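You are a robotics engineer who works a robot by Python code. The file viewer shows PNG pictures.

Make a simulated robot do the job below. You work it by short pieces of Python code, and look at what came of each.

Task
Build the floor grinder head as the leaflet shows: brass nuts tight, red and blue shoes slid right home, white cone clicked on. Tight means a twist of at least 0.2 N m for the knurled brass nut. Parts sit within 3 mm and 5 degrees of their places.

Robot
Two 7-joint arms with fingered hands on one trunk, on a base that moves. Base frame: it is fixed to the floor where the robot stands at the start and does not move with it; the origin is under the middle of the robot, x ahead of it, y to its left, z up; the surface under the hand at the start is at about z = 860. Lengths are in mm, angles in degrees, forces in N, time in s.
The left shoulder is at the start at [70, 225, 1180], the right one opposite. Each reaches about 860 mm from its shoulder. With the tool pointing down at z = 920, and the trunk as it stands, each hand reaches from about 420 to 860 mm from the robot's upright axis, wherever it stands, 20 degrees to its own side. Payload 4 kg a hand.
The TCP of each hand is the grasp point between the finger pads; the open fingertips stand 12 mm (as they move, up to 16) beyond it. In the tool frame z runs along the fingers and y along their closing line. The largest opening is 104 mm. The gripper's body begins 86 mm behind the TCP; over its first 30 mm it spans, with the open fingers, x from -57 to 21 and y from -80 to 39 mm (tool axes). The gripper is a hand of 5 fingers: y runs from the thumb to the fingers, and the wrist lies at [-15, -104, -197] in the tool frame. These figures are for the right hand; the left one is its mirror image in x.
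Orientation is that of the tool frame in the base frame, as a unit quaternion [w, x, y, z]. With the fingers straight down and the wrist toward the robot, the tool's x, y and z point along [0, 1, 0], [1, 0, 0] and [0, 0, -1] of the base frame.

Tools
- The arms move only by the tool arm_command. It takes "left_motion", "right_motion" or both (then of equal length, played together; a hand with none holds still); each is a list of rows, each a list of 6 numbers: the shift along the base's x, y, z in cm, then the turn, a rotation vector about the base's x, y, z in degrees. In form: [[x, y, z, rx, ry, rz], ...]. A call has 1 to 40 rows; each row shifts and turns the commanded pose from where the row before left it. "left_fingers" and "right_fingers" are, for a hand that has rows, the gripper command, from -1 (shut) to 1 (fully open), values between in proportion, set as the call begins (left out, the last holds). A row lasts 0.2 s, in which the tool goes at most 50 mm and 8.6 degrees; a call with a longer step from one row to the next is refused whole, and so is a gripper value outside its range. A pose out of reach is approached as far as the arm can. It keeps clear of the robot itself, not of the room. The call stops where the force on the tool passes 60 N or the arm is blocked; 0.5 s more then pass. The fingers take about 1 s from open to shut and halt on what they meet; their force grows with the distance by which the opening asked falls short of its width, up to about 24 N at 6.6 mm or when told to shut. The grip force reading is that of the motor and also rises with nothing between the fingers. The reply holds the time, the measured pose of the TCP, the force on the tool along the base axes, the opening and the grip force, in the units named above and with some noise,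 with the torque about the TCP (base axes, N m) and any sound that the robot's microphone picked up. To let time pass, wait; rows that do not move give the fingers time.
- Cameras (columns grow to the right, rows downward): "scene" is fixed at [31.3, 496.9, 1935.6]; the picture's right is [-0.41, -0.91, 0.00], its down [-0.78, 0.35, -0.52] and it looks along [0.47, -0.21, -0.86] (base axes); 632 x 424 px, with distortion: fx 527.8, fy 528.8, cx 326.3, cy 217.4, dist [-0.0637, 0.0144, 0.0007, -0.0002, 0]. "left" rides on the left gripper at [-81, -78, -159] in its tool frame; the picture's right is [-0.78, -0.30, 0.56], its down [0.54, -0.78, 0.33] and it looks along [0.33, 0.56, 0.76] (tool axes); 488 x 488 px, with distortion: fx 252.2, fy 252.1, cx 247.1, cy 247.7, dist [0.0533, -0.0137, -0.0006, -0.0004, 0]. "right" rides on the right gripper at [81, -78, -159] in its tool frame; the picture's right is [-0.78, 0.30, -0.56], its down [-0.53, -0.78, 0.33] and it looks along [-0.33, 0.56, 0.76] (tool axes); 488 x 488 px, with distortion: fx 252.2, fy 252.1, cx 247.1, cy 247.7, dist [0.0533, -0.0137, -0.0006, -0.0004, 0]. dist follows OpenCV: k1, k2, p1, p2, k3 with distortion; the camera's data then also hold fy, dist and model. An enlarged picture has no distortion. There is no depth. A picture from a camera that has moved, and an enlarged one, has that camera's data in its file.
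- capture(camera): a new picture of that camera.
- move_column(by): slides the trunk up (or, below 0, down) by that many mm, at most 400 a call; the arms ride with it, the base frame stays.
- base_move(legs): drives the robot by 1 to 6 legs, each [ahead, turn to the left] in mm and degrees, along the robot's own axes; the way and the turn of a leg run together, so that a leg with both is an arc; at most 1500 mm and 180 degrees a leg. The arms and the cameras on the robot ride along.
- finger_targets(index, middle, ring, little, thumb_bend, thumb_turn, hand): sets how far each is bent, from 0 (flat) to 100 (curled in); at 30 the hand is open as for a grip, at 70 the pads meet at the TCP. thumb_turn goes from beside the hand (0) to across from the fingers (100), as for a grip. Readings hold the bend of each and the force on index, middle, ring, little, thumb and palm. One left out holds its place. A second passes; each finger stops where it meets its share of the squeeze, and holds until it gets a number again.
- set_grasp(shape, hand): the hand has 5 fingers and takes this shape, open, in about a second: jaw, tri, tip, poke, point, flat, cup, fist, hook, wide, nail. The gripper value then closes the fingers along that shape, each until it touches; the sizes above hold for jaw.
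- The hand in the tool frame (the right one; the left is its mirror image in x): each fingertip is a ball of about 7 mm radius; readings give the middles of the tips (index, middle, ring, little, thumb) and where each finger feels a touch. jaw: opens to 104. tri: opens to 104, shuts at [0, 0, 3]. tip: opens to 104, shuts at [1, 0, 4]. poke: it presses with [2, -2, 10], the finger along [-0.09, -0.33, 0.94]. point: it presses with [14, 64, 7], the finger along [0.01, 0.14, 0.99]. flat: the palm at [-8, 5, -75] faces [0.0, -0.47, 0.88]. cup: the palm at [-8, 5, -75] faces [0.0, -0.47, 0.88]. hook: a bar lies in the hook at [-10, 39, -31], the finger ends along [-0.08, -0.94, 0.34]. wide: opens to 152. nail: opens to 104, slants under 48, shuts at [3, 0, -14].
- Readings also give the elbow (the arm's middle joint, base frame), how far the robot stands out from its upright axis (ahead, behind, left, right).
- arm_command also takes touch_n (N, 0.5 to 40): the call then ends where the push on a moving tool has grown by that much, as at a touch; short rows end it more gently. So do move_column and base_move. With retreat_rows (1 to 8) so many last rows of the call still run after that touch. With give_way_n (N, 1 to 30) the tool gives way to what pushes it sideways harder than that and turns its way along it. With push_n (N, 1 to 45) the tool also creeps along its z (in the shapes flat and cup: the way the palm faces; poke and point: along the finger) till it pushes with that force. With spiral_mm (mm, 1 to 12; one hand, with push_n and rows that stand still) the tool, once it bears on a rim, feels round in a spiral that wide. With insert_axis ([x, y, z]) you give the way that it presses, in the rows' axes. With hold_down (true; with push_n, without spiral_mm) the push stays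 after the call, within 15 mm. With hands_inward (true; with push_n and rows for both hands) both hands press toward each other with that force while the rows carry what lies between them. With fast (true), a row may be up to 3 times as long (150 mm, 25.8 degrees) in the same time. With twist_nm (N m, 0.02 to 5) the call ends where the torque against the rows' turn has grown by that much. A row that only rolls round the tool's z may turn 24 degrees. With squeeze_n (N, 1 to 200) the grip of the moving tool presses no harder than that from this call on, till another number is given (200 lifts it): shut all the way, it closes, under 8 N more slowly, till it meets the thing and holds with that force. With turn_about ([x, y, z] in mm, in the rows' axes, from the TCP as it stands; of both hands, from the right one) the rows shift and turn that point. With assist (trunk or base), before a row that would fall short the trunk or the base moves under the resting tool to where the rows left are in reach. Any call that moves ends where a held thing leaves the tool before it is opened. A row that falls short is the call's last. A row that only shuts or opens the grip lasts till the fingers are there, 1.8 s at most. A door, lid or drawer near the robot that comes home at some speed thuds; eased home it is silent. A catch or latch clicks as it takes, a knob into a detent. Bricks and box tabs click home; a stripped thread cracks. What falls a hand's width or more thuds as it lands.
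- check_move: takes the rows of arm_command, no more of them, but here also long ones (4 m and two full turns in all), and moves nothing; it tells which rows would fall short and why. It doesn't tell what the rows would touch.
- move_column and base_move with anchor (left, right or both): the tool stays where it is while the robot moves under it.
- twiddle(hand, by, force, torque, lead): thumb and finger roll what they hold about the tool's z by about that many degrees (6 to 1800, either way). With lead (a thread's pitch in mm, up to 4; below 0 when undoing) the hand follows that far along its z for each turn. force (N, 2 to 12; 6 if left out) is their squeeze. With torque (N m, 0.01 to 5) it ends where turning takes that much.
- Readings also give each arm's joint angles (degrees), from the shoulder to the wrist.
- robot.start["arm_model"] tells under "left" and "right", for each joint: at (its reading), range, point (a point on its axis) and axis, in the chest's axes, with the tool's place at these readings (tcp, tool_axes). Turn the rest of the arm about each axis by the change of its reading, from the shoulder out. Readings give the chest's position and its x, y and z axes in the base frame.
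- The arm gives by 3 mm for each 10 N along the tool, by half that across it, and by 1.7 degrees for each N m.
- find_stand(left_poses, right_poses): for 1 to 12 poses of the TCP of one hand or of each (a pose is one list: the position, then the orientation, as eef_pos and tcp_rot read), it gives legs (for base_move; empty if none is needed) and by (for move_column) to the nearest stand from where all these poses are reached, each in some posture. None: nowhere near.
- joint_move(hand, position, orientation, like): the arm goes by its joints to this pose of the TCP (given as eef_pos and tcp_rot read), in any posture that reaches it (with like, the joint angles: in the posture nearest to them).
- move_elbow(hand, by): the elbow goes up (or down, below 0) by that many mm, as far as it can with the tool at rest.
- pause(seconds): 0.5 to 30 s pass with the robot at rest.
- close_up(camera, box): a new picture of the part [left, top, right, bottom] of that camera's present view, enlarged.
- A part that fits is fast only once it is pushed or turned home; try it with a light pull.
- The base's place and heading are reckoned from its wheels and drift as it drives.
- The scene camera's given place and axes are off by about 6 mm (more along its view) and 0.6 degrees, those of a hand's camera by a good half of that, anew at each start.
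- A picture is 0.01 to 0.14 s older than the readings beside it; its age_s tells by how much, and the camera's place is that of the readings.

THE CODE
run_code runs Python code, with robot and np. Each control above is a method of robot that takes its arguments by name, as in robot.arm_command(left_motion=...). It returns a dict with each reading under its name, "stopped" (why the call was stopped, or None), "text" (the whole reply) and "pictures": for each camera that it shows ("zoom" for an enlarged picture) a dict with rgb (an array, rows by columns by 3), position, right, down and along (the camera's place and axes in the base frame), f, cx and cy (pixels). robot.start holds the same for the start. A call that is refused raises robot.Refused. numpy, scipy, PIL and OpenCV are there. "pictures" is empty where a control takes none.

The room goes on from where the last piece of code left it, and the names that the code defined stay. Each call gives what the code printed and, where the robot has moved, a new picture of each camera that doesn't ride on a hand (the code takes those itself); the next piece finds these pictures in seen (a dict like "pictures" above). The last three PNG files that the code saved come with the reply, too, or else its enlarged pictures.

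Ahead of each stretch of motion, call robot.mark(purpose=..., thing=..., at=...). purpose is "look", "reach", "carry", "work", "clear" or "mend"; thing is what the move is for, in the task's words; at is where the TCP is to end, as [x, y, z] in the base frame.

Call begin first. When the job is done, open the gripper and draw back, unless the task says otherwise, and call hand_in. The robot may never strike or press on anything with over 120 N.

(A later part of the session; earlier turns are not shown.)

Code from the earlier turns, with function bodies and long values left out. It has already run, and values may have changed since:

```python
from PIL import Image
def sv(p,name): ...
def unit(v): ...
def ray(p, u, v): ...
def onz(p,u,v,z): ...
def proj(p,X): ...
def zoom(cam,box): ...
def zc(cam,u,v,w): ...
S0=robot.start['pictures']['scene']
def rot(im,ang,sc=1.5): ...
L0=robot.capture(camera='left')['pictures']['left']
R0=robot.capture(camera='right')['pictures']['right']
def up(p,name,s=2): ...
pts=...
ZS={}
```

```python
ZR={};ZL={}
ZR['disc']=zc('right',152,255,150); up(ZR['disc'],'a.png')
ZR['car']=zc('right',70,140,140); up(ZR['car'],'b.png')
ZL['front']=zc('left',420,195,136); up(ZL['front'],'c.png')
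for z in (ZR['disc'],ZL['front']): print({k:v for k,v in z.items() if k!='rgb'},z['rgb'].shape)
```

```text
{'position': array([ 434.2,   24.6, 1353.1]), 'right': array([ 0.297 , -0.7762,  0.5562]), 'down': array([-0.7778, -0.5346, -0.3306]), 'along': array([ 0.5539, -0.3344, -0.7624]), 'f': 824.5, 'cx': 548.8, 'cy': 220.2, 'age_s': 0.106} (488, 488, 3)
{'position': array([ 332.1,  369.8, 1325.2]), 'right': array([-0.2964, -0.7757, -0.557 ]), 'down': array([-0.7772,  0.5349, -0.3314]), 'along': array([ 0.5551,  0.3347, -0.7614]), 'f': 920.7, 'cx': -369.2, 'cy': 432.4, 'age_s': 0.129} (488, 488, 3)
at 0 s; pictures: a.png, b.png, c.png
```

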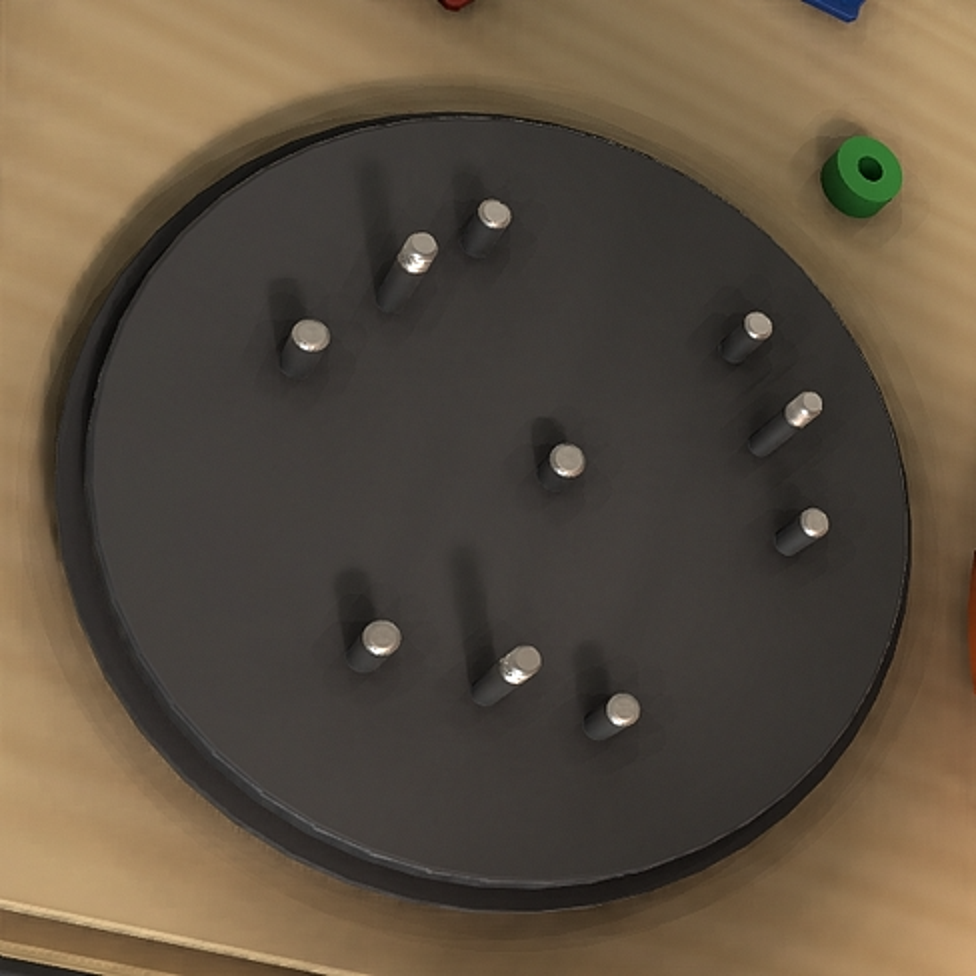

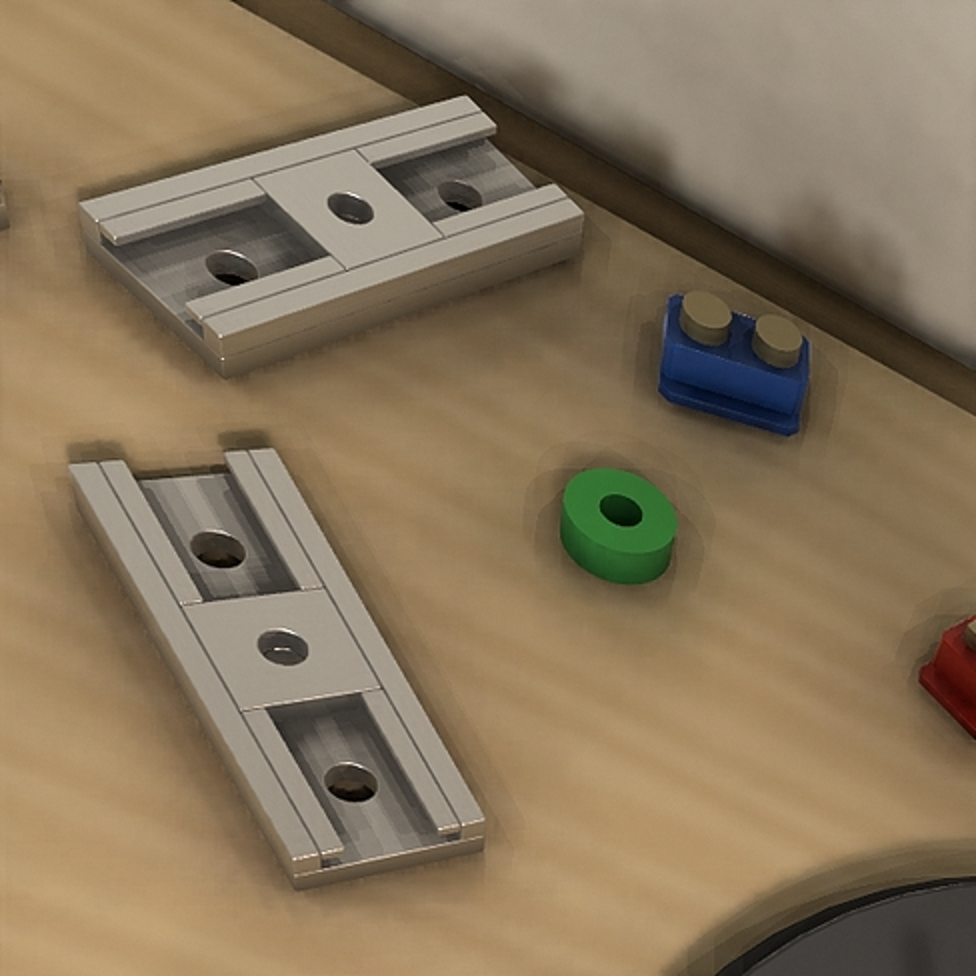

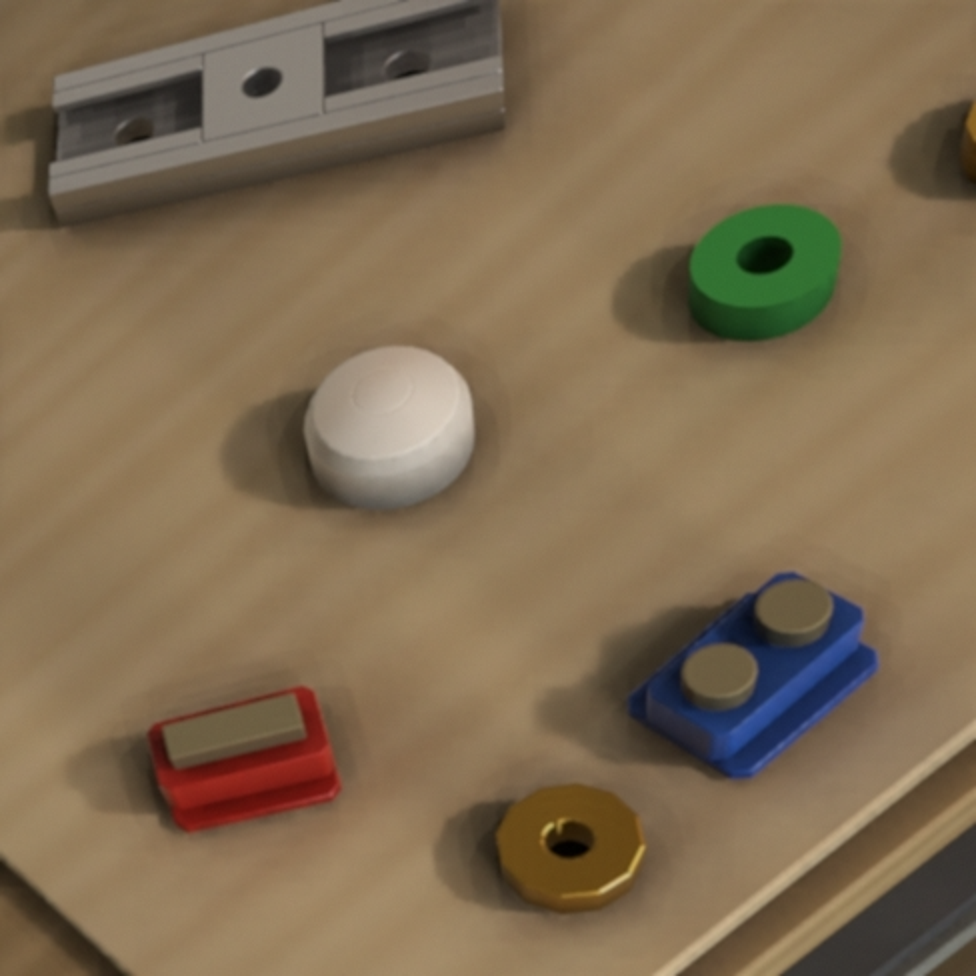

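```python
ZL['car']=zc('left',345,145,150); up(ZL['car'],'a.png')
ZR['front']=zc('right',45,255,90); up(ZR['front'],'b.png')
ZR['back']=zc('right',200,185,140); up(ZR['back'],'c.png')
```

```text
at 0 s; pictures: a.png, b.png, c.png
```

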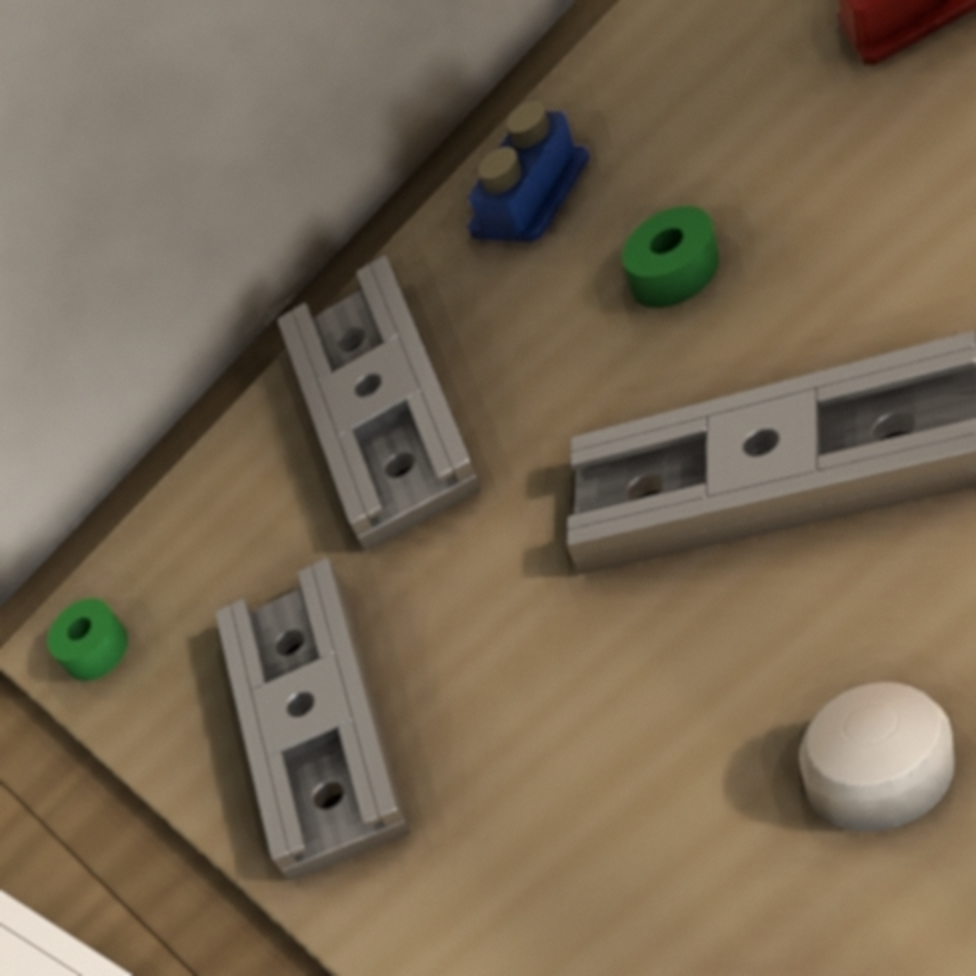

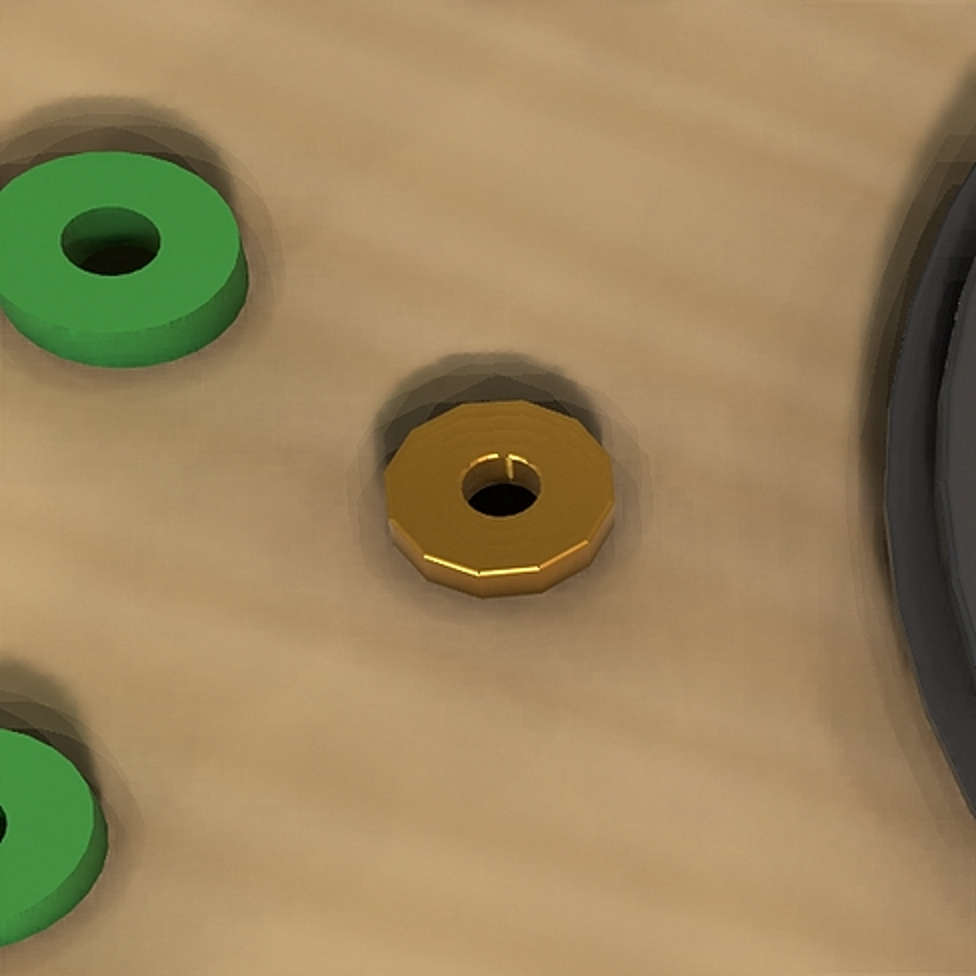

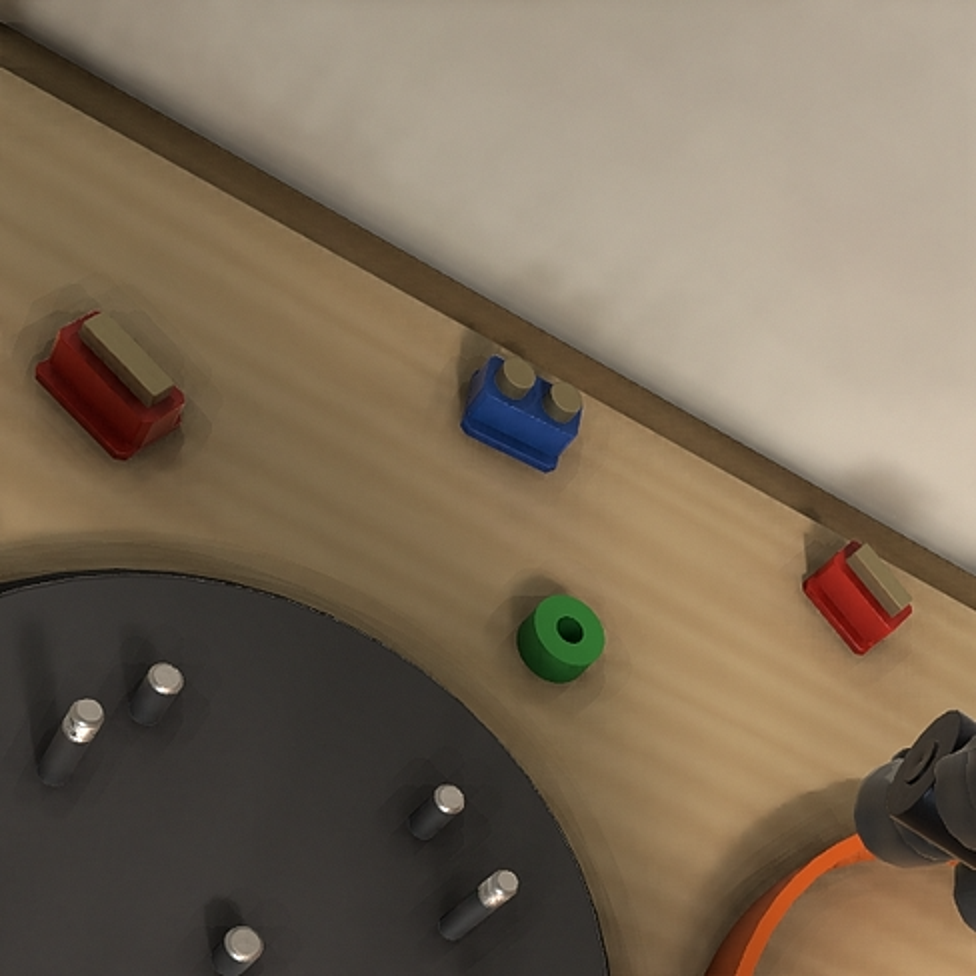

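```python
ZL['back']=zc('left',430,55,110); up(ZL['back'],'a.png')
up(ZS['g1'],'b.png')
ZR['ring']=zc('right',270,280,130); up(ZR['ring'],'c.png')
```

```text
at 0 s; pictures: a.png, b.png, c.png
```

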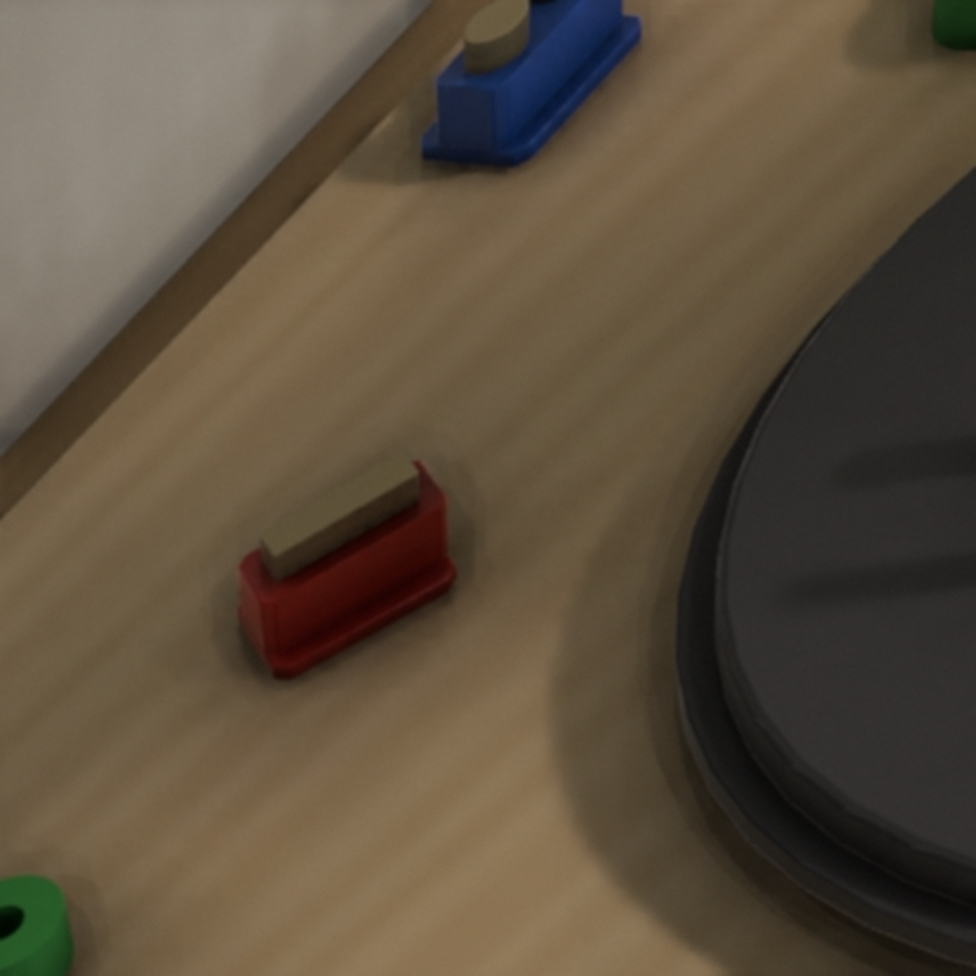

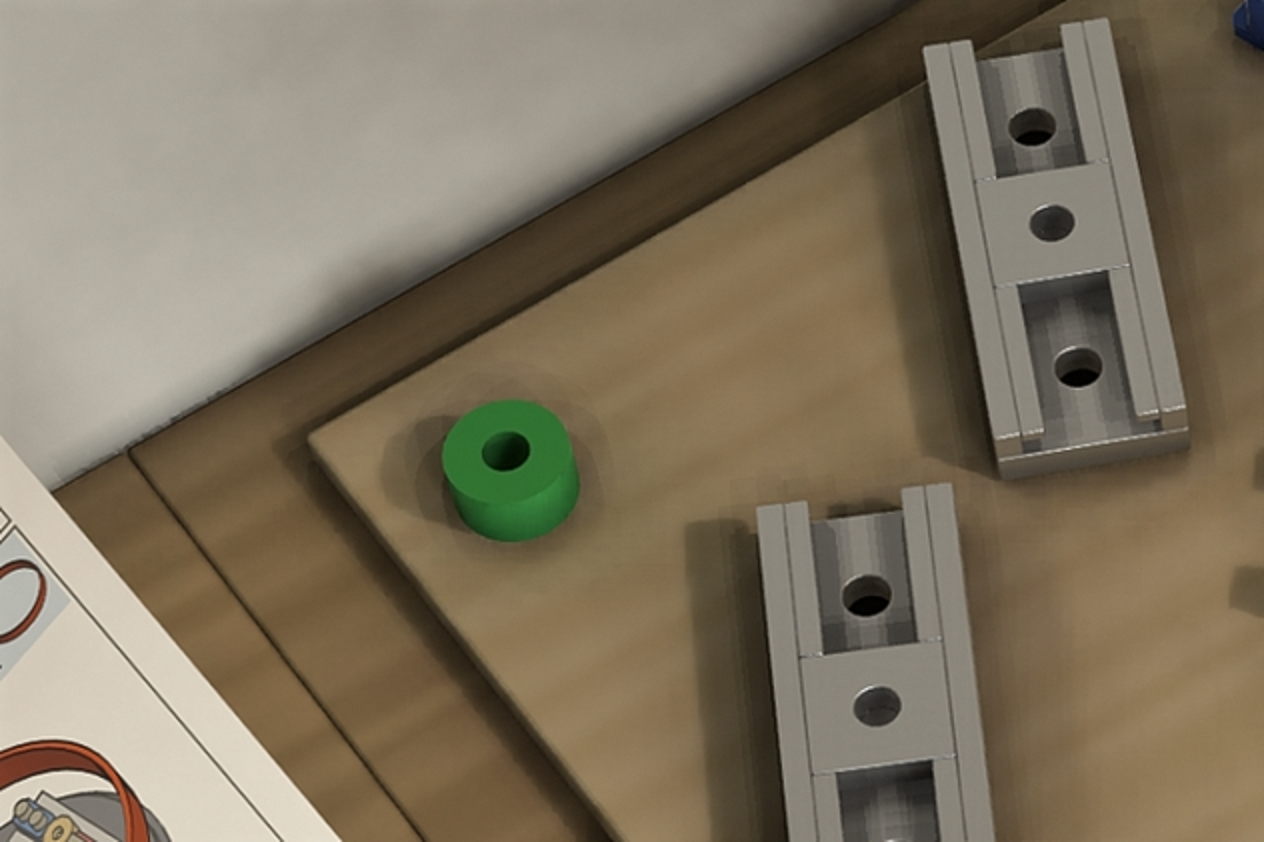

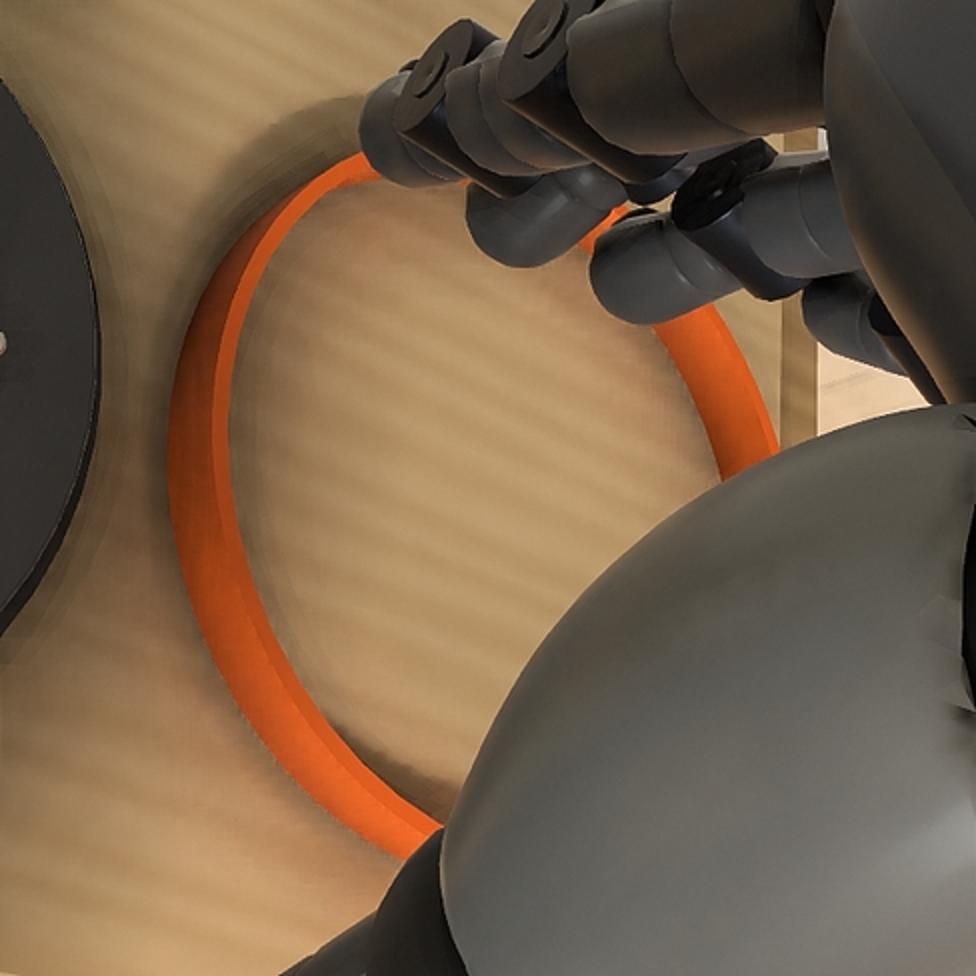

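```python
from scipy.optimize import least_squares
from scipy.spatial.transform import Rotation as Rot
OBS=[]  # (cam, pic, name, u, v, shot)
def add(cam,pic,d,shot=None,s=2,w=1.0):
    meta={k:v for k,v in pic.items() if k!='rgb'}
    for n,(U,V) in d.items(): OBS.append((cam,meta,n,(U+.5)/s-.5,(V+.5)/s-.5,shot or cam+'0',w))
add('scene',ZS['disc'],dict(pA1=(339,264),sA=(371,327),pA2=(388,486),pB1=(602,98),sB=(742,91),pB2=(860,181),pC1=(942,461),sC=(851,485),pC2=(734,601),pc=(640,363)))
add('right',ZR['disc'],dict(pA1=(494,213),sA=(421,245),pA2=(311,335),pB1=(758,324),sB=(810,403),pB2=(815,521),pC1=(623,708),sC=(526,659),pC2=(381,637),pc=(567,459),g5=(869,167)))
add('scene',ZS['car'],dict(c2=(426,186),c1=(270,616),c3=(886,465),g2=(826,152),c2a=(312,29),c2b=(475,5),c2c=(545,350),c2d=(377,378),c1a=(163,439),c1b=(336,418),c1c=(383,802),c1d=(202,826),c3a=(675,372),c3b=(1122,418),c3c=(1104,559),c3d=(651,513)))
add('right',ZR['car'],dict(c2=(350,208),c3=(283,647),g2=(621,510),b2a=(706,311),b2b=(777,334),c2a=(467,96),c2b=(583,212),c2c=(220,338),c2d=(80,202),c3d=(69,465),c3a=(274,449),c3b=(484,820),c3c=(294,858)))
add('left',ZL['car'],dict(c2=(368,385),c1=(300,704),c3=(761,442),g2=(667,240),g1=(79,628),b2a=(498,163),b2b=(526,117),cone=(873,722)))
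add('left',ZL['front'],dict(c3=(262,81),g3=(765,255),cone=(382,392),b1a=(719,670),b1b=(794,606),n1=(567,838)))
add('scene',ZS['front'],dict(cone=(433,220),g3=(773,179),g4=(1064,381),n2=(998,113),n1=(516,714),b1a=(659,570),b1b=(726,523),r1a=(168,526),r1b=(300,519),r1c=(303,555),r1d=(171,564)))
add('right',ZR['front'],dict(g3=(110,241),n2=(502,485)))
add('scene',ZS['back1'],dict(b2a=(275,533),b2b=(320,486),b3a=(956,110),b3b=(1009,76),g2=(457,730),r2a=(713,476),r2b=(826,464),r2c=(831,491),r2d=(719,505)))
add('scene',ZS['back2'],dict(n3=(960,141),g6=(881,256),g5=(390,696),b3a=(65,554),b3b=(117,522),r3a=(463,287),r3b=(566,281),r3c=(571,302),r3d=(469,310)))
add('right',ZR['back'],dict(g5=(570,629),b3a=(518,373),b3b=(565,400)))
add('scene',ZS['g1'],dict(g1=(506,451)))
def zgroup(n):
    if n=='cone' or n=='pc': return n
    if n[0] in 'rb' and n[1].isdigit(): return 'shoe'
    if n[0] in 'gncps' and (n[1].isdigit() or n[1] in 'ABC') and '_' not in n: return n[0]
    return n
CAM={c:np.zeros(6) for c in ('scene','left','right')}
def corr(p,cam,c=None,extra=None):
    c=CAM[cam] if c is None else c
    A=np.array([p['right'],p['down'],p['along']],float).T
    U,_,Vt=np.linalg.svd(A); A=U@Vt
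    q=dict(p); q['position']=np.array(p['position'],float)+A@c[:3]
    B=A@Rot.from_rotvec(np.radians(c[3:])).as_matrix()
    if extra is not None:
        q['position']=q['position']+extra[:3]; B=Rot.from_rotvec(np.radians(extra[3:])).as_matrix()@B
    q['right'],q['down'],q['along']=B.T
    return q
P={}
ZPRI={}
def bundle(verbose=True):
    global P,SH
    names=sorted({o[2] for o in OBS}); groups=sorted({zgroup(n) for n in names}); shots=sorted({o[5] for o in OBS if o[0]!='scene'})
    cams=['scene','left','right']
    x0=[CAM[c] for c in cams]+[np.zeros(6)]*len(shots)
    xy=[];zz={}
    for n in names:
        if n in P: X=P[n]
        else:
            o=[o for o in OBS if o[2]==n][0]; X=onz(corr(o[1],o[0]),o[3],o[4],890)
        xy+=list(X[:2]); zz[zgroup(n)]=X[2]
    x0=np.concatenate(x0+[xy,[zz[g] for g in groups]])
    o1=18+6*len(shots); o2=o1+2*len(names)
    pics={}
    for i,o in enumerate(OBS): pics.setdefault(id(o[1]),[]).append(o)
    def pts(x): return {n:np.array([x[o1+2*i],x[o1+2*i+1],x[o2+groups.index(zgroup(n))]]) for i,n in enumerate(names)}
    order=[o for l in pics.values() for o in l]
    def res(x):
        Q=pts(x); r=[]
        for l in pics.values():
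            o=l[0]; ci=cams.index(o[0])
            ex=None if o[0]=='scene' else x[18+6*shots.index(o[5]):24+6*shots.index(o[5])]
            q=corr(o[1],o[0],x[6*ci:6*ci+6],ex)
            uv=proj(q,[Q[k[2]] for k in l])
            r.append(((uv-np.array([[k[3],k[4]] for k in l]))*np.array([[k[6]] for k in l])/0.6).ravel())
        r.append(x[0:6]/np.array([4,4,8,.4,.4,.4])); r.append(x[6:12]/np.array([2.5,2.5,4,.25,.25,.25])); r.append(x[12:18]/np.array([2.5,2.5,4,.25,.25,.25]))
        r.append(x[18:o1]/np.tile([.4,.4,.4,.08,.08,.08],len(shots)))
        r.append(np.array([(x[o2+groups.index(g)]-v[0])/v[1] for g,v in ZPRI.items() if g in groups]))
        return np.concatenate(r)
    s=least_squares(res,x0,loss='soft_l1',f_scale=2)
    for i,c in enumerate(cams): CAM[c]=s.x[6*i:6*i+6]
    P.update(pts(s.x)); SH={k:s.x[18+6*i:24+6*i] for i,k in enumerate(shots)}
    r=res(s.x)[:2*len(OBS)].reshape(-1,2)*0.6
    cov=np.linalg.pinv(s.jac.T@s.jac); sd=np.sqrt(np.diag(cov))
    if verbose:
        print('rms',np.sqrt((r**2).mean()))
        for o,e in zip(order,r):
            if np.hypot(*e)>1.5: print('  big',o[0],o[5],o[2],e.round(1))
        for i,c in enumerate(cams): print(c,CAM[c].round(2),sd[6*i:6*i+6].round(2))
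    return {n:np.array([sd[o1+2*i],sd[o1+2*i+1],sd[o2+groups.index(zgroup(n))]]) for i,n in enumerate(names)}
np.set_printoptions(suppress=True,linewidth=160)
sd=bundle()
for n in sorted(P): print(n,P[n].round(1),sd[n].round(1))
```

```text
rms 0.24670268493054465
scene [ 6.78  1.61 -5.7  -0.34  0.45  0.45] [3.2  2.73 6.28 0.14 0.15 0.16]
left [-1.37 -0.76 -4.69 -0.13  0.16 -0.06] [2.16 2.04 3.61 0.16 0.17 0.17]
right [-2.12 -1.16  7.27 -0.14  0.15 -0.05] [2.42 2.06 4.18 0.15 0.17 0.16]
b1a [481.3 241.4 889.3] [3.3 2.2 6.5]
b1b [485.4 223.8 889.3] [3.3 2.2 6.5]
b2a [836.3 210.1 889.3] [6.2 2.6 6.5]
b2b [845.2 194.6 889.3] [6.3 2.6 6.5]
b3a [890.3  -1.5 889.3] [6.8 3.5 6.5]
b3b [894.7 -19.1 889.3] [6.9 3.6 6.5]
c1 [702.9 359.  880.3] [5.1 2.7 6.6]
c1a [758.5 364.  880.3] [5.6 2.8 6.6]
c1b [747.2 325.7 880.3] [5.5 2.6 6.6]
c1c [646.8 353.9 880.3] [4.6 2.6 6.6]
c1d [657.9 392.4 880.3] [4.7 2.8 6.6]
c2 [800.3 282.1 880.3] [5.9 2.6 6.6]
c2a [855.7 289.3 880.3] [6.5 2.7 6.6]
c2b [846.2 250.9 880.3] [6.4 2.6 6.6]
c2c [744.5 274.4 880.3] [5.4 2.5 6.6]
c2d [754.  313.1 880.3] [5.5 2.6 6.6]
c3 [681.8 215.6 880.3] [4.9 2.4 6.6]
c3a [726.3 249.1 880.3] [5.3 2.4 6.6]
c3b [670.7 160.9 880.3] [4.8 2.5 6.6]
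c3c [637.4 181.7 880.3] [4.5 2.4 6.6]
c3d [692.5 270.  880.3] [5.  2.4 6.6]
cone [576.6 249.9 892.7] [ 6.   3.1 10.3]
g1 [794.8 405.9 878.5] [5.9 3.1 6.6]
g2 [770.9 191.3 878.5] [5.7 2.5 6.6]
g3 [562.1 174.1 878.5] [3.9 2.3 6.6]
g4 [490.1 139.3 878.5] [3.4 2.4 6.6]
g5 [820.6 -60.4 878.5] [6.2 3.9 6.6]
g6 [ 903.5 -257.1  878.5] [7.1 5.6 6.6]
n1 [469.5 280.2 876.1] [3.2 2.2 6.6]
n2 [557.4 120.  876.1] [3.9 2.5 6.6]
n3 [ 934.7 -301.8  876.1] [7.4 6.  6.6]
pA1 [699.6  33.6 910.8] [5.  3.  6.3]
pA2 [638.2  53.2 910.8] [4.5 2.9 6.3]
pB1 [717.6 -47.3 910.8] [5.2 3.6 6.3]
pB2 [669.8 -90.6 910.8] [4.8 3.9 6.3]
pC1 [590.9 -65.6 910.8] [4.2 3.7 6.3]
pC2 [576.9  -2.6 910.8] [4.  3.2 6.3]
pc [648.6 -19.7 904.2] [4.6 3.4 6.5]
r1a [534.4 331.1 889.3] [3.7 2.4 6.5]
r1b [524.2 305.2 889.3] [3.6 2.3 6.5]
r1c [516.1 308.  889.3] [3.5 2.3 6.5]
r1d [525.9 334.1 889.3] [3.6 2.4 6.5]
r2a [807.8 106.2 889.3] [6.  2.8 6.5]
r2b [799.6  79.5 889.3] [5.9 2.9 6.5]
r2c [791.4  82.1 889.3] [5.9 2.9 6.5]
r2d [799.  108.7 889.3] [5.9 2.8 6.5]
r3a [ 931.7 -141.6  889.3] [7.3 4.6 6.5]
r3b [ 922.1 -167.8  889.3] [7.2 4.8 6.5]
r3c [ 914.6 -165.2  889.3] [7.1 4.8 6.5]
r3d [ 923.5 -139.   889.3] [7.2 4.6 6.5]
sA [668.5  43.5 928.8] [4.7 2.9 6.2]
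sB [693.3 -68.9 928.8] [5.  3.7 6.2]
sC [583.7 -33.9 928.8] [4.1 3.4 6.2]
at 0 s; pictures: none, as the robot has not moved
```

```python
AM=robot.start['arm_model']
def fk(hand,q,full=False):
    m=AM[hand]; R=np.eye(3); t=np.zeros(3); pts=[]; axs=[]
    for i in range(7):
        a=unit(m['axis'][i]); p=np.array(m['point'][i])
        pts.append(R@p+t); axs.append(R@a)
        Ri=Rot.from_rotvec(a*np.radians(q[i]-m['at'][i])).as_matrix()
        t=t+R@(p-Ri@p); R=R@Ri
    T=R@np.array(m['tcp'])+t; A=R@np.array(m['tool_axes']).T
    return (T,A,np.array(pts),np.array(axs)) if full else (T,A)
for h in AM:
    p=np.array(AM[h]['point']); print(h,np.linalg.norm(p[3]-p[1]),np.linalg.norm(p[5]-p[3]),np.array(AM[h]['tool_axes'])@(p[5]-AM[h]['tcp']))
def Rdown(yaw):
    c,s=np.cos(np.radians(yaw)),np.sin(np.radians(yaw))
    return np.array([[-s,c,0],[c,s,0],[0,0,-1]]).T
def quat(R):
    x,y,z,w=Rot.from_matrix(R).as_quat(); return [w,x,y,z]
def q2R(q): return Rot.from_quat([q[1],q[2],q[3],q[0]]).as_matrix()
def SC(p): return corr(p,'scene')
# board & cabinet edges
for nm,pic,U,V,z in [('boardBL',ZS['g1'],309,437,864),('cabBL',ZS['g1'],130,451,858),('cabback',ZS['g1'],915,0,858),('boardback',ZS['back2'],945,0,864),('cabback2',ZS['back2'],835,0,858),('cabback3',ZS['back1'],0,528,858),('boardback3',ZS['back1'],0,605,864)]:
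    print(nm,onz(SC(pic),U/2,V/2,z).round(1))
for nm,U,V,z in [('cabFL',597,640,858),('cabFR',1122,258,858),('cabBR',893,77,858),('bFL',612,612,864),('bFR',1110,258,864)]:
    print(nm,onz(SC(S0),U/2,V/2,z).round(1))
ZS['wall']=zc('scene',440,50,106); up(ZS['wall'],'a.png')
ZR['base']=zc('right',60,420,120); up(ZR['base'],'b.png')
print(onz(corr(R0,'right'),35,422,300),onz(corr(R0,'right'),70,480,300))
```

```text
left 330.5704463499422 310.6104634425569 [  15.01736 -104.48628 -197.20595]
right 330.66328795316844 310.6725768393471 [ -15.01288 -104.37304 -197.21528]
boardBL [825.9 440.9 864. ]
cabBL [842.8 475.9 858. ]
cabback [886.  282.3 858. ]
boardback [ 995.6 -336.9  864. ]
cabback2 [1014.3 -312.8  858. ]
cabback3 [890.7 263.3 858. ]
boardback3 [863.3 273.5 864. ]
cabFL [402.4 378.9 858. ]
cabFR [ 594.  -475.4  858. ]
cabBR [1028.1 -381.3  858. ]
bFL [422.5 352.2 864. ]
bFR [ 597.6 -454.9  864. ]
[289.47277902 -25.00366732 300.        ] [ 193.46466091 -187.58039387  300.        ]
at 0 s; pictures: a.png, b.png
```

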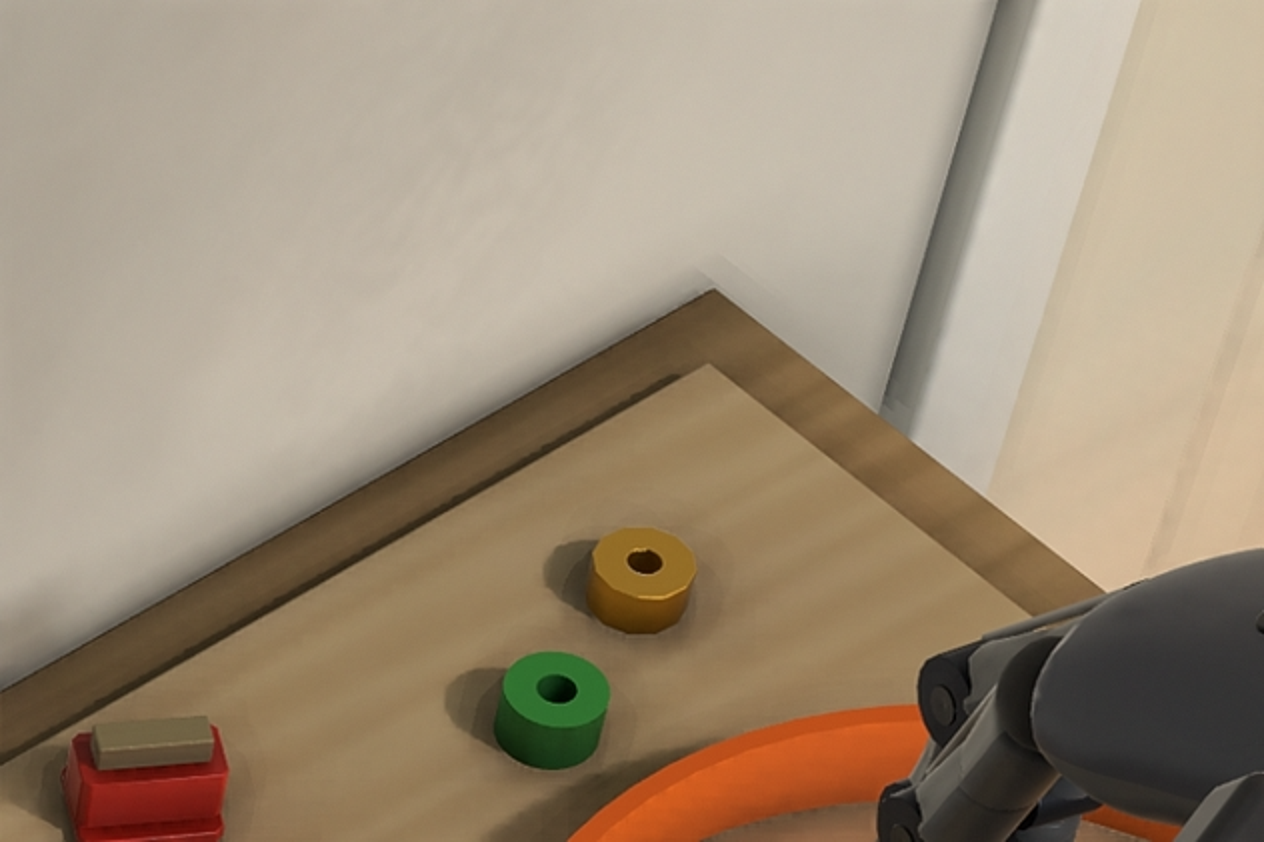

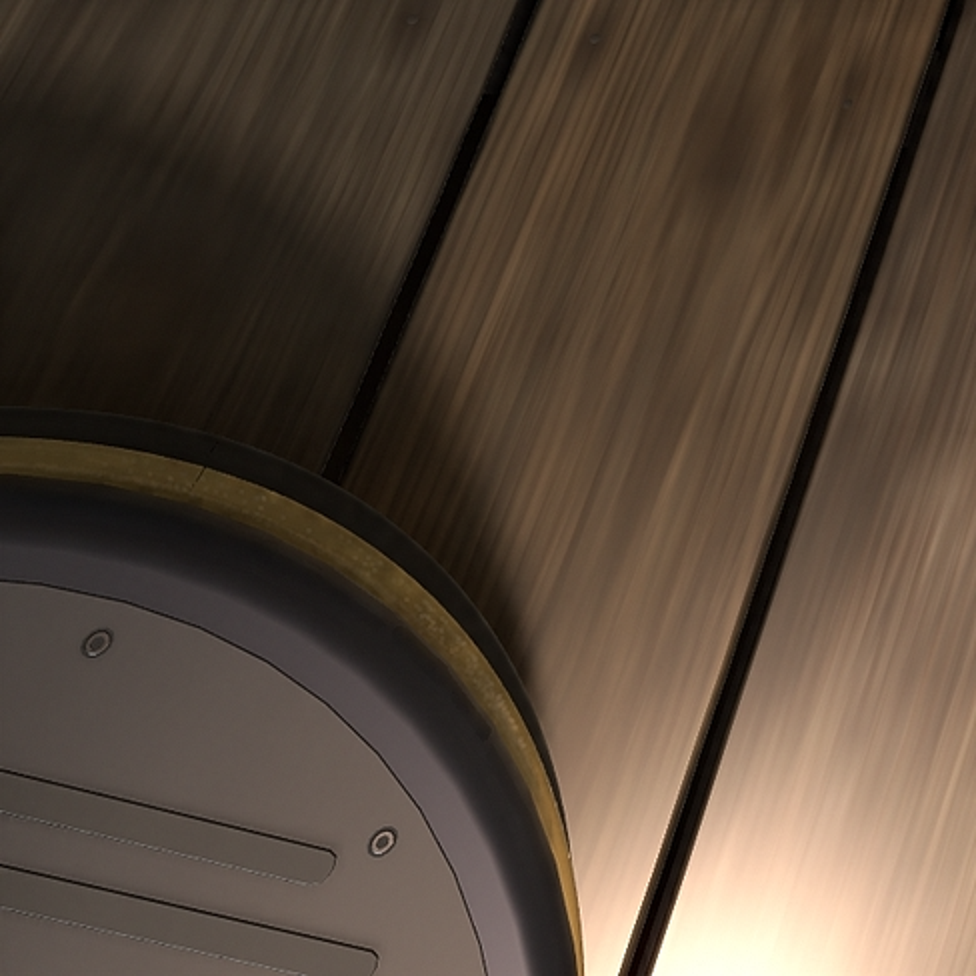

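```python
def ik(hand,T,A,q0,it=60):
    q=np.array(q0,float); rg=np.array(AM[hand]['range']); mid=rg.mean(1); half=(rg[:,1]-rg[:,0])/2
    for k in range(it):
        t,a,pts,axs=fk(hand,q,True)
        e=np.concatenate([(T-t)/300,Rot.from_matrix(A@a.T).as_rotvec()])
        J=np.concatenate([np.cross(axs,t-pts)/300,axs],1).T
        Ji=J.T@np.linalg.inv(J@J.T+1e-3*np.eye(6))
        g=-((q-mid)/half)**5*0.3*(k<it-10)
        dq=Ji@e+(np.eye(7)-Ji@J)@g
        m=np.abs(dq).max(); dq*=min(1,0.3/max(m,1e-9))
        q=np.clip(q+np.degrees(dq),rg[:,0],rg[:,1])
    t,a,pts,axs=fk(hand,q,True)
    err=np.linalg.norm(T-t)+300*np.linalg.norm(Rot.from_matrix(A@a.T).as_rotvec())
    return q,err,np.minimum(q-rg[:,0],rg[:,1]-q).min(),pts[3]
poses={'left':[('cone',577,250,880,-30),('g1',795,406,875,-20),('g4',490,139,875,-48),('n1',470,280,875,-48),('b1',483,233,880,13),('r1',525,320,880,-21),('c1',703,359,875,-106),('c2',800,282,875,-103),('c3',682,216,875,-32),('b2',841,202,880,30),('A',668,43,920,-108),('A2',738,21,920,-108),('B',693,-69,920,-48),('B2',643,-117,920,-48),('C',584,-34,920,12),('C2',600,-105,920,12)],
'right':[('g5',821,-60,875,30),('g6',903,-257,875,0),('n3',935,-302,875,0),('r3',923,-153,880,-20),('b3',892,-10,880,14),('r2',800,94,880,-17),('A',668,43,920,72),('B',693,-69,920,-48),('C',584,-34,920,12),('C2',570,35,920,12),('c1',703,359,875,74),('c2',800,282,875,77)]}
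def test(bx,by,hd,dz,pr=True):
    Rb=Rot.from_euler('z',hd,degrees=True).as_matrix(); o=np.array([bx,by,1180+dz])
    for h in poses:
        s=''
        for nm,x,y,z,yw in poses[h]:
            seeds=[AM[h]['at'],[40,40,0,90,0,0,0],[60,45,60*(1 if h=='left' else -1),90,60,-60,0],[60,45,-60,90,-60,60,-60]]
            best=min((ik(h,Rb.T@(np.array([x,y,z])-o),Rb.T@Rdown(yw),q0) for q0 in seeds),key=lambda r:(r[1]>2)*100+r[1]-r[2]*.1)
            s+=f' {nm}:{best[1]:.0f}/{best[2]:.0f}'
        print(h,s)
for c in [(110,0,0,0),(130,0,0,0),(130,0,0,80)]:
    print(c); test(*c)
def pz(h,names): return [[x,y,z]+quat(Rdown(yw)) for nm,x,y,z,yw in poses[h] if nm in names]
print(robot.find_stand(left_poses=pz('left',['g1','g4','n1','b1','r1','c1','c2','b2','A2','B2','C2']),right_poses=pz('right',['g5','g6','n3','r3','b3','A','B','C'])))
```

```text
(110, 0, 0, 0)
left  cone:0/21 g1:0/55 g4:0/7 n1:0/11 b1:28/0 r1:0/15 c1:0/22 c2:52/17 c3:0/43 b2:0/41 A:0/44 A2:0/31 B:0/36 B2:0/33 C:0/29 C2:0/18
right  g5:0/39 g6:0/27 n3:29/4 r3:19/15 b3:10/6 r2:0/7 A:0/42 B:0/26 C:0/22 C2:0/28 c1:226/0 c2:237/0
(130, 0, 0, 0)
left  cone:0/18 g1:0/56 g4:0/4 n1:0/8 b1:67/0 r1:0/11 c1:0/25 c2:31/17 c3:0/39 b2:0/40 A:0/46 A2:0/36 B:0/38 B2:0/33 C:0/28 C2:0/17
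right  g5:0/42 g6:0/41 n3:8/12 r3:0/21 b3:0/20 r2:0/11 A:0/44 B:0/26 C:0/19 C2:0/24 c1:291/0 c2:205/0
(130, 0, 0, 80)
left  cone:0/25 g1:0/54 g4:0/12 n1:0/16 b1:0/4 r1:0/19 c1:0/28 c2:50/17 c3:0/45 b2:0/36 A:0/48 A2:0/33 B:0/36 B2:0/32 C:0/27 C2:0/16
right  g5:0/38 g6:0/27 n3:32/1 r3:16/0 b3:8/0 r2:0/6 A:0/42 B:0/28 C:0/24 C2:0/25 c1:242/0 c2:237/0
{'stopped': None, 'text': 'legs: None\nby: None', 'legs': None, 'by': None, 'pictures': {}}
at 0 s; pictures: scene
```

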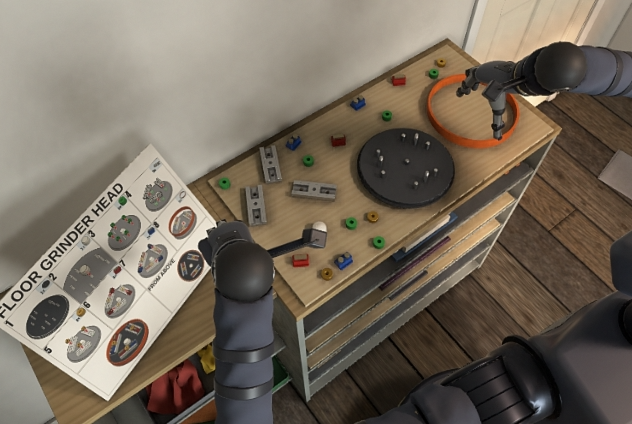

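```python
poses={'left':[('cone',577,250,880,-50),('g1',795,406,875,-20),('g4',490,139,875,-75),('n1',470,280,875,-75),('b1',483,233,880,13),('r1',525,320,880,-21),('c1',703,359,875,-106),('c2',800,282,875,-103),('c3',682,216,875,-32),('b2',841,202,880,30),('A',668,43,920,-108),('A2',738,21,920,-108),('B',693,-69,920,-48),('B2',643,-117,920,-48),('C',584,-34,920,12),('C2',600,-105,920,12)],
'right':[('g5',821,-60,875,30),('g6',903,-257,875,0),('n3',935,-302,875,-5),('r3',923,-153,880,-20),('b3',892,-10,880,14),('r2',800,94,880,-17),('A',668,43,920,72),('A2',738,21,920,72),('B',693,-69,920,-48),('C',584,-34,920,12),('C2',570,35,920,12),('b1',483,233,880,13),('g4',490,139,875,50),('n1',470,280,875,60),('n2',557,120,875,50)]}
for c in [(160,0,0,0),(160,0,0,40),(160,-10,-5,0),(165,0,0,-30)]:
    print(c); test(*c)
```

```text
(160, 0, 0, 0)
left  cone:0/19 g1:0/56 g4:0/7 n1:0/12 b1:129/0 r1:0/7 c1:0/28 c2:0/18 c3:0/32 b2:0/38 A:0/49 A2:0/42 B:0/40 B2:0/35 C:0/26 C2:0/16
right  g5:0/46 g6:0/52 n3:0/38 r3:0/35 b3:0/29 r2:0/15 A:0/46 A2:0/43 B:0/25 C:0/14 C2:0/20 b1:0/2 g4:0/25 n1:0/7 n2:0/31
(160, 0, 0, 40)
left  cone:0/22 g1:0/60 g4:0/10 n1:0/16 b1:73/0 r1:0/10 c1:0/30 c2:5/9 c3:0/35 b2:0/35 A:0/50 A2:0/41 B:0/39 B2:0/34 C:0/25 C2:0/15
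right  g5:0/45 g6:0/50 n3:0/32 r3:0/33 b3:0/27 r2:0/14 A:0/46 A2:0/42 B:0/26 C:0/16 C2:0/22 b1:0/4 g4:0/28 n1:0/8 n2:0/34
(160, -10, -5, 0)
left  cone:0/17 g1:0/57 g4:0/4 n1:0/11 b1:172/0 r1:0/6 c1:0/29 c2:0/26 c3:0/29 b2:0/35 A:0/50 A2:0/44 B:0/42 B2:0/38 C:0/22 C2:0/22
right  g5:0/37 g6:0/42 n3:0/24 r3:0/22 b3:0/17 r2:0/4 A:0/38 A2:0/34 B:0/26 C:0/19 C2:0/25 b1:48/0 g4:0/24 n1:0/1 n2:0/28
(165, 0, 0, -30)
left  cone:0/16 g1:0/53 g4:0/4 n1:0/10 b1:169/0 r1:0/4 c1:0/27 c2:0/24 c3:0/29 b2:0/40 A:0/49 A2:0/42 B:0/41 B2:0/35 C:0/26 C2:0/16
right  g5:0/47 g6:0/53 n3:0/44 r3:0/38 b3:0/31 r2:0/16 A:0/45 A2:0/44 B:0/24 C:0/12 C2:0/18 b1:0/0 g4:0/23 n1:0/6 n2:0/29
at 0 s; pictures: none, as the robot has not moved
```

```python
def tri(*views):
    Aa=np.zeros((3,3));b=np.zeros(3);L=[]
    for p,u,v in views:
        d=ray(p,u,v);o=np.array(p['position'],float);M=np.eye(3)-np.outer(d,d);Aa+=M;b+=M@o;L.append((M,o))
    X=np.linalg.solve(Aa,b); return X,[round(float(np.linalg.norm(M@(X-o))),2) for M,o in L]
l0=corr(L0,'left');s0=SC(S0)
print('TR',tri((l0,337/2,284/2),(s0,151,144)))
print('BL',tri((l0,204,401.5),(s0,109,400.5)))
print('BR',onz(l0,595/2,226,862))
def h2(U): return (U+.5)/2-.5
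def oz(pic,cam,U,V,z): return onz(corr(pic,cam),h2(U),h2(V),z)
def height(pic,cam,U,V,xy):
    p=corr(pic,cam); d=ray(p,h2(U),h2(V)); o=p['position']; t=((np.array(xy[:2])-o[:2])@d[:2])/(d[:2]@d[:2]); return o[2]+t*d[2]
# spacer: diameter and height
zt=P['g3'][2]
print('spacer d',np.linalg.norm(oz(ZS['front'],'scene',713,181,zt)-oz(ZS['front'],'scene',832,181,zt)),'hole',np.linalg.norm(oz(ZS['front'],'scene',750,179,zt)-oz(ZS['front'],'scene',796,179,zt)))
e=oz(ZS['front'],'scene',773,232,zt); print('spacer bottom',height(ZS['front'],'scene',772,262,e),zt)
zt=P['n2'][2]
print('nut d',np.linalg.norm(oz(ZS['front'],'scene',940,115,zt)-oz(ZS['front'],'scene',1057,115,zt)),'hole',np.linalg.norm(oz(ZS['front'],'scene',977,113,zt)-oz(ZS['front'],'scene',1020,113,zt)))
e=oz(ZS['front'],'scene',998,164,zt); print('nut bottom',height(ZS['front'],'scene',996,190,e),zt)
print('carrier bottom',height(ZS['car'],'scene',1102,598,P['c3c']),P['c3c'][2], 'floor',height(ZS['car'],'scene',546,369,P['c2c']), height(ZS['car'],'scene',547,388,P['c2c']))
zt=P['c3'][2]
for a,b in [((866,465),(908,465)),((835,407),(955,421))]: print(np.linalg.norm(oz(ZS['car'],'scene',*a,zt)-oz(ZS['car'],'scene',*b,zt)))
for a,b in [((208,434),(292,423)),((187,436),(313,421))]: print('slot',np.linalg.norm(oz(ZS['car'],'scene',*a,zt)-oz(ZS['car'],'scene',*b,zt)))
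print('side hole',np.linalg.norm(oz(ZS['car'],'scene',239,517,zt-9)-oz(ZS['car'],'scene',284,517,zt-9)),np.linalg.norm(oz(ZS['car'],'scene',261,517,zt-9)-oz(ZS['car'],'scene',287,754,zt-9)))
zt=P['pA1'][2]
print('pin d',np.linalg.norm(oz(ZS['disc'],'scene',369,488,zt-1)-oz(ZS['disc'],'scene',409,488,zt-1)),'centre',np.linalg.norm(oz(ZS['disc'],'scene',618,366,904)-oz(ZS['disc'],'scene',662,366,904)),'stud',np.linalg.norm(oz(ZS['disc'],'scene',351,345,922)-oz(ZS['disc'],'scene',387,345,922)))
print('disc top',height(ZS['disc'],'scene',384,536,P['pA2']),height(ZS['disc'],'scene',724,651,P['pC2']),height(ZS['disc'],'scene',635,396,P['pc']))
print('cone d',np.linalg.norm(oz(ZS['front'],'scene',357,245,884)-oz(ZS['front'],'scene',512,245,884)))
up(zc('left',405,186,60),'a.png')
up(zc('scene',343,260,70),'b.png')
```

```text
TR (array([ 764.5395739 ,  527.52562336, 1124.24289477]), [0.36, 0.36])
BL (array([403.69598246, 790.52113777, 862.88331111]), [0.43, 0.43])
BR [640.20012084 442.48355201 862.        ]
spacer d 26.373250942788577 hole 10.196892388190689
spacer bottom 865.1222591658543 878.4758607858881
nut d 26.18087316257247 hole 9.624107351932969
nut bottom 864.712337521406 876.0598013517122
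carrier bottom 864.0531910912314 880.2836214432335 floor 872.6829965444954 864.9529708343998
9.660989858894903
28.07210734205111
slot 19.41871275284941
slot 29.093414765655663
side hole 10.371253356677684 64.522805670729
pin d 9.178480804464002 centre 10.300080069684988 stud 8.29829819120845
disc top 891.1388170492849 891.0605271462368 891.4645972619596
cone d 33.927234264973734
at 0 s; pictures: a.png, b.png
```

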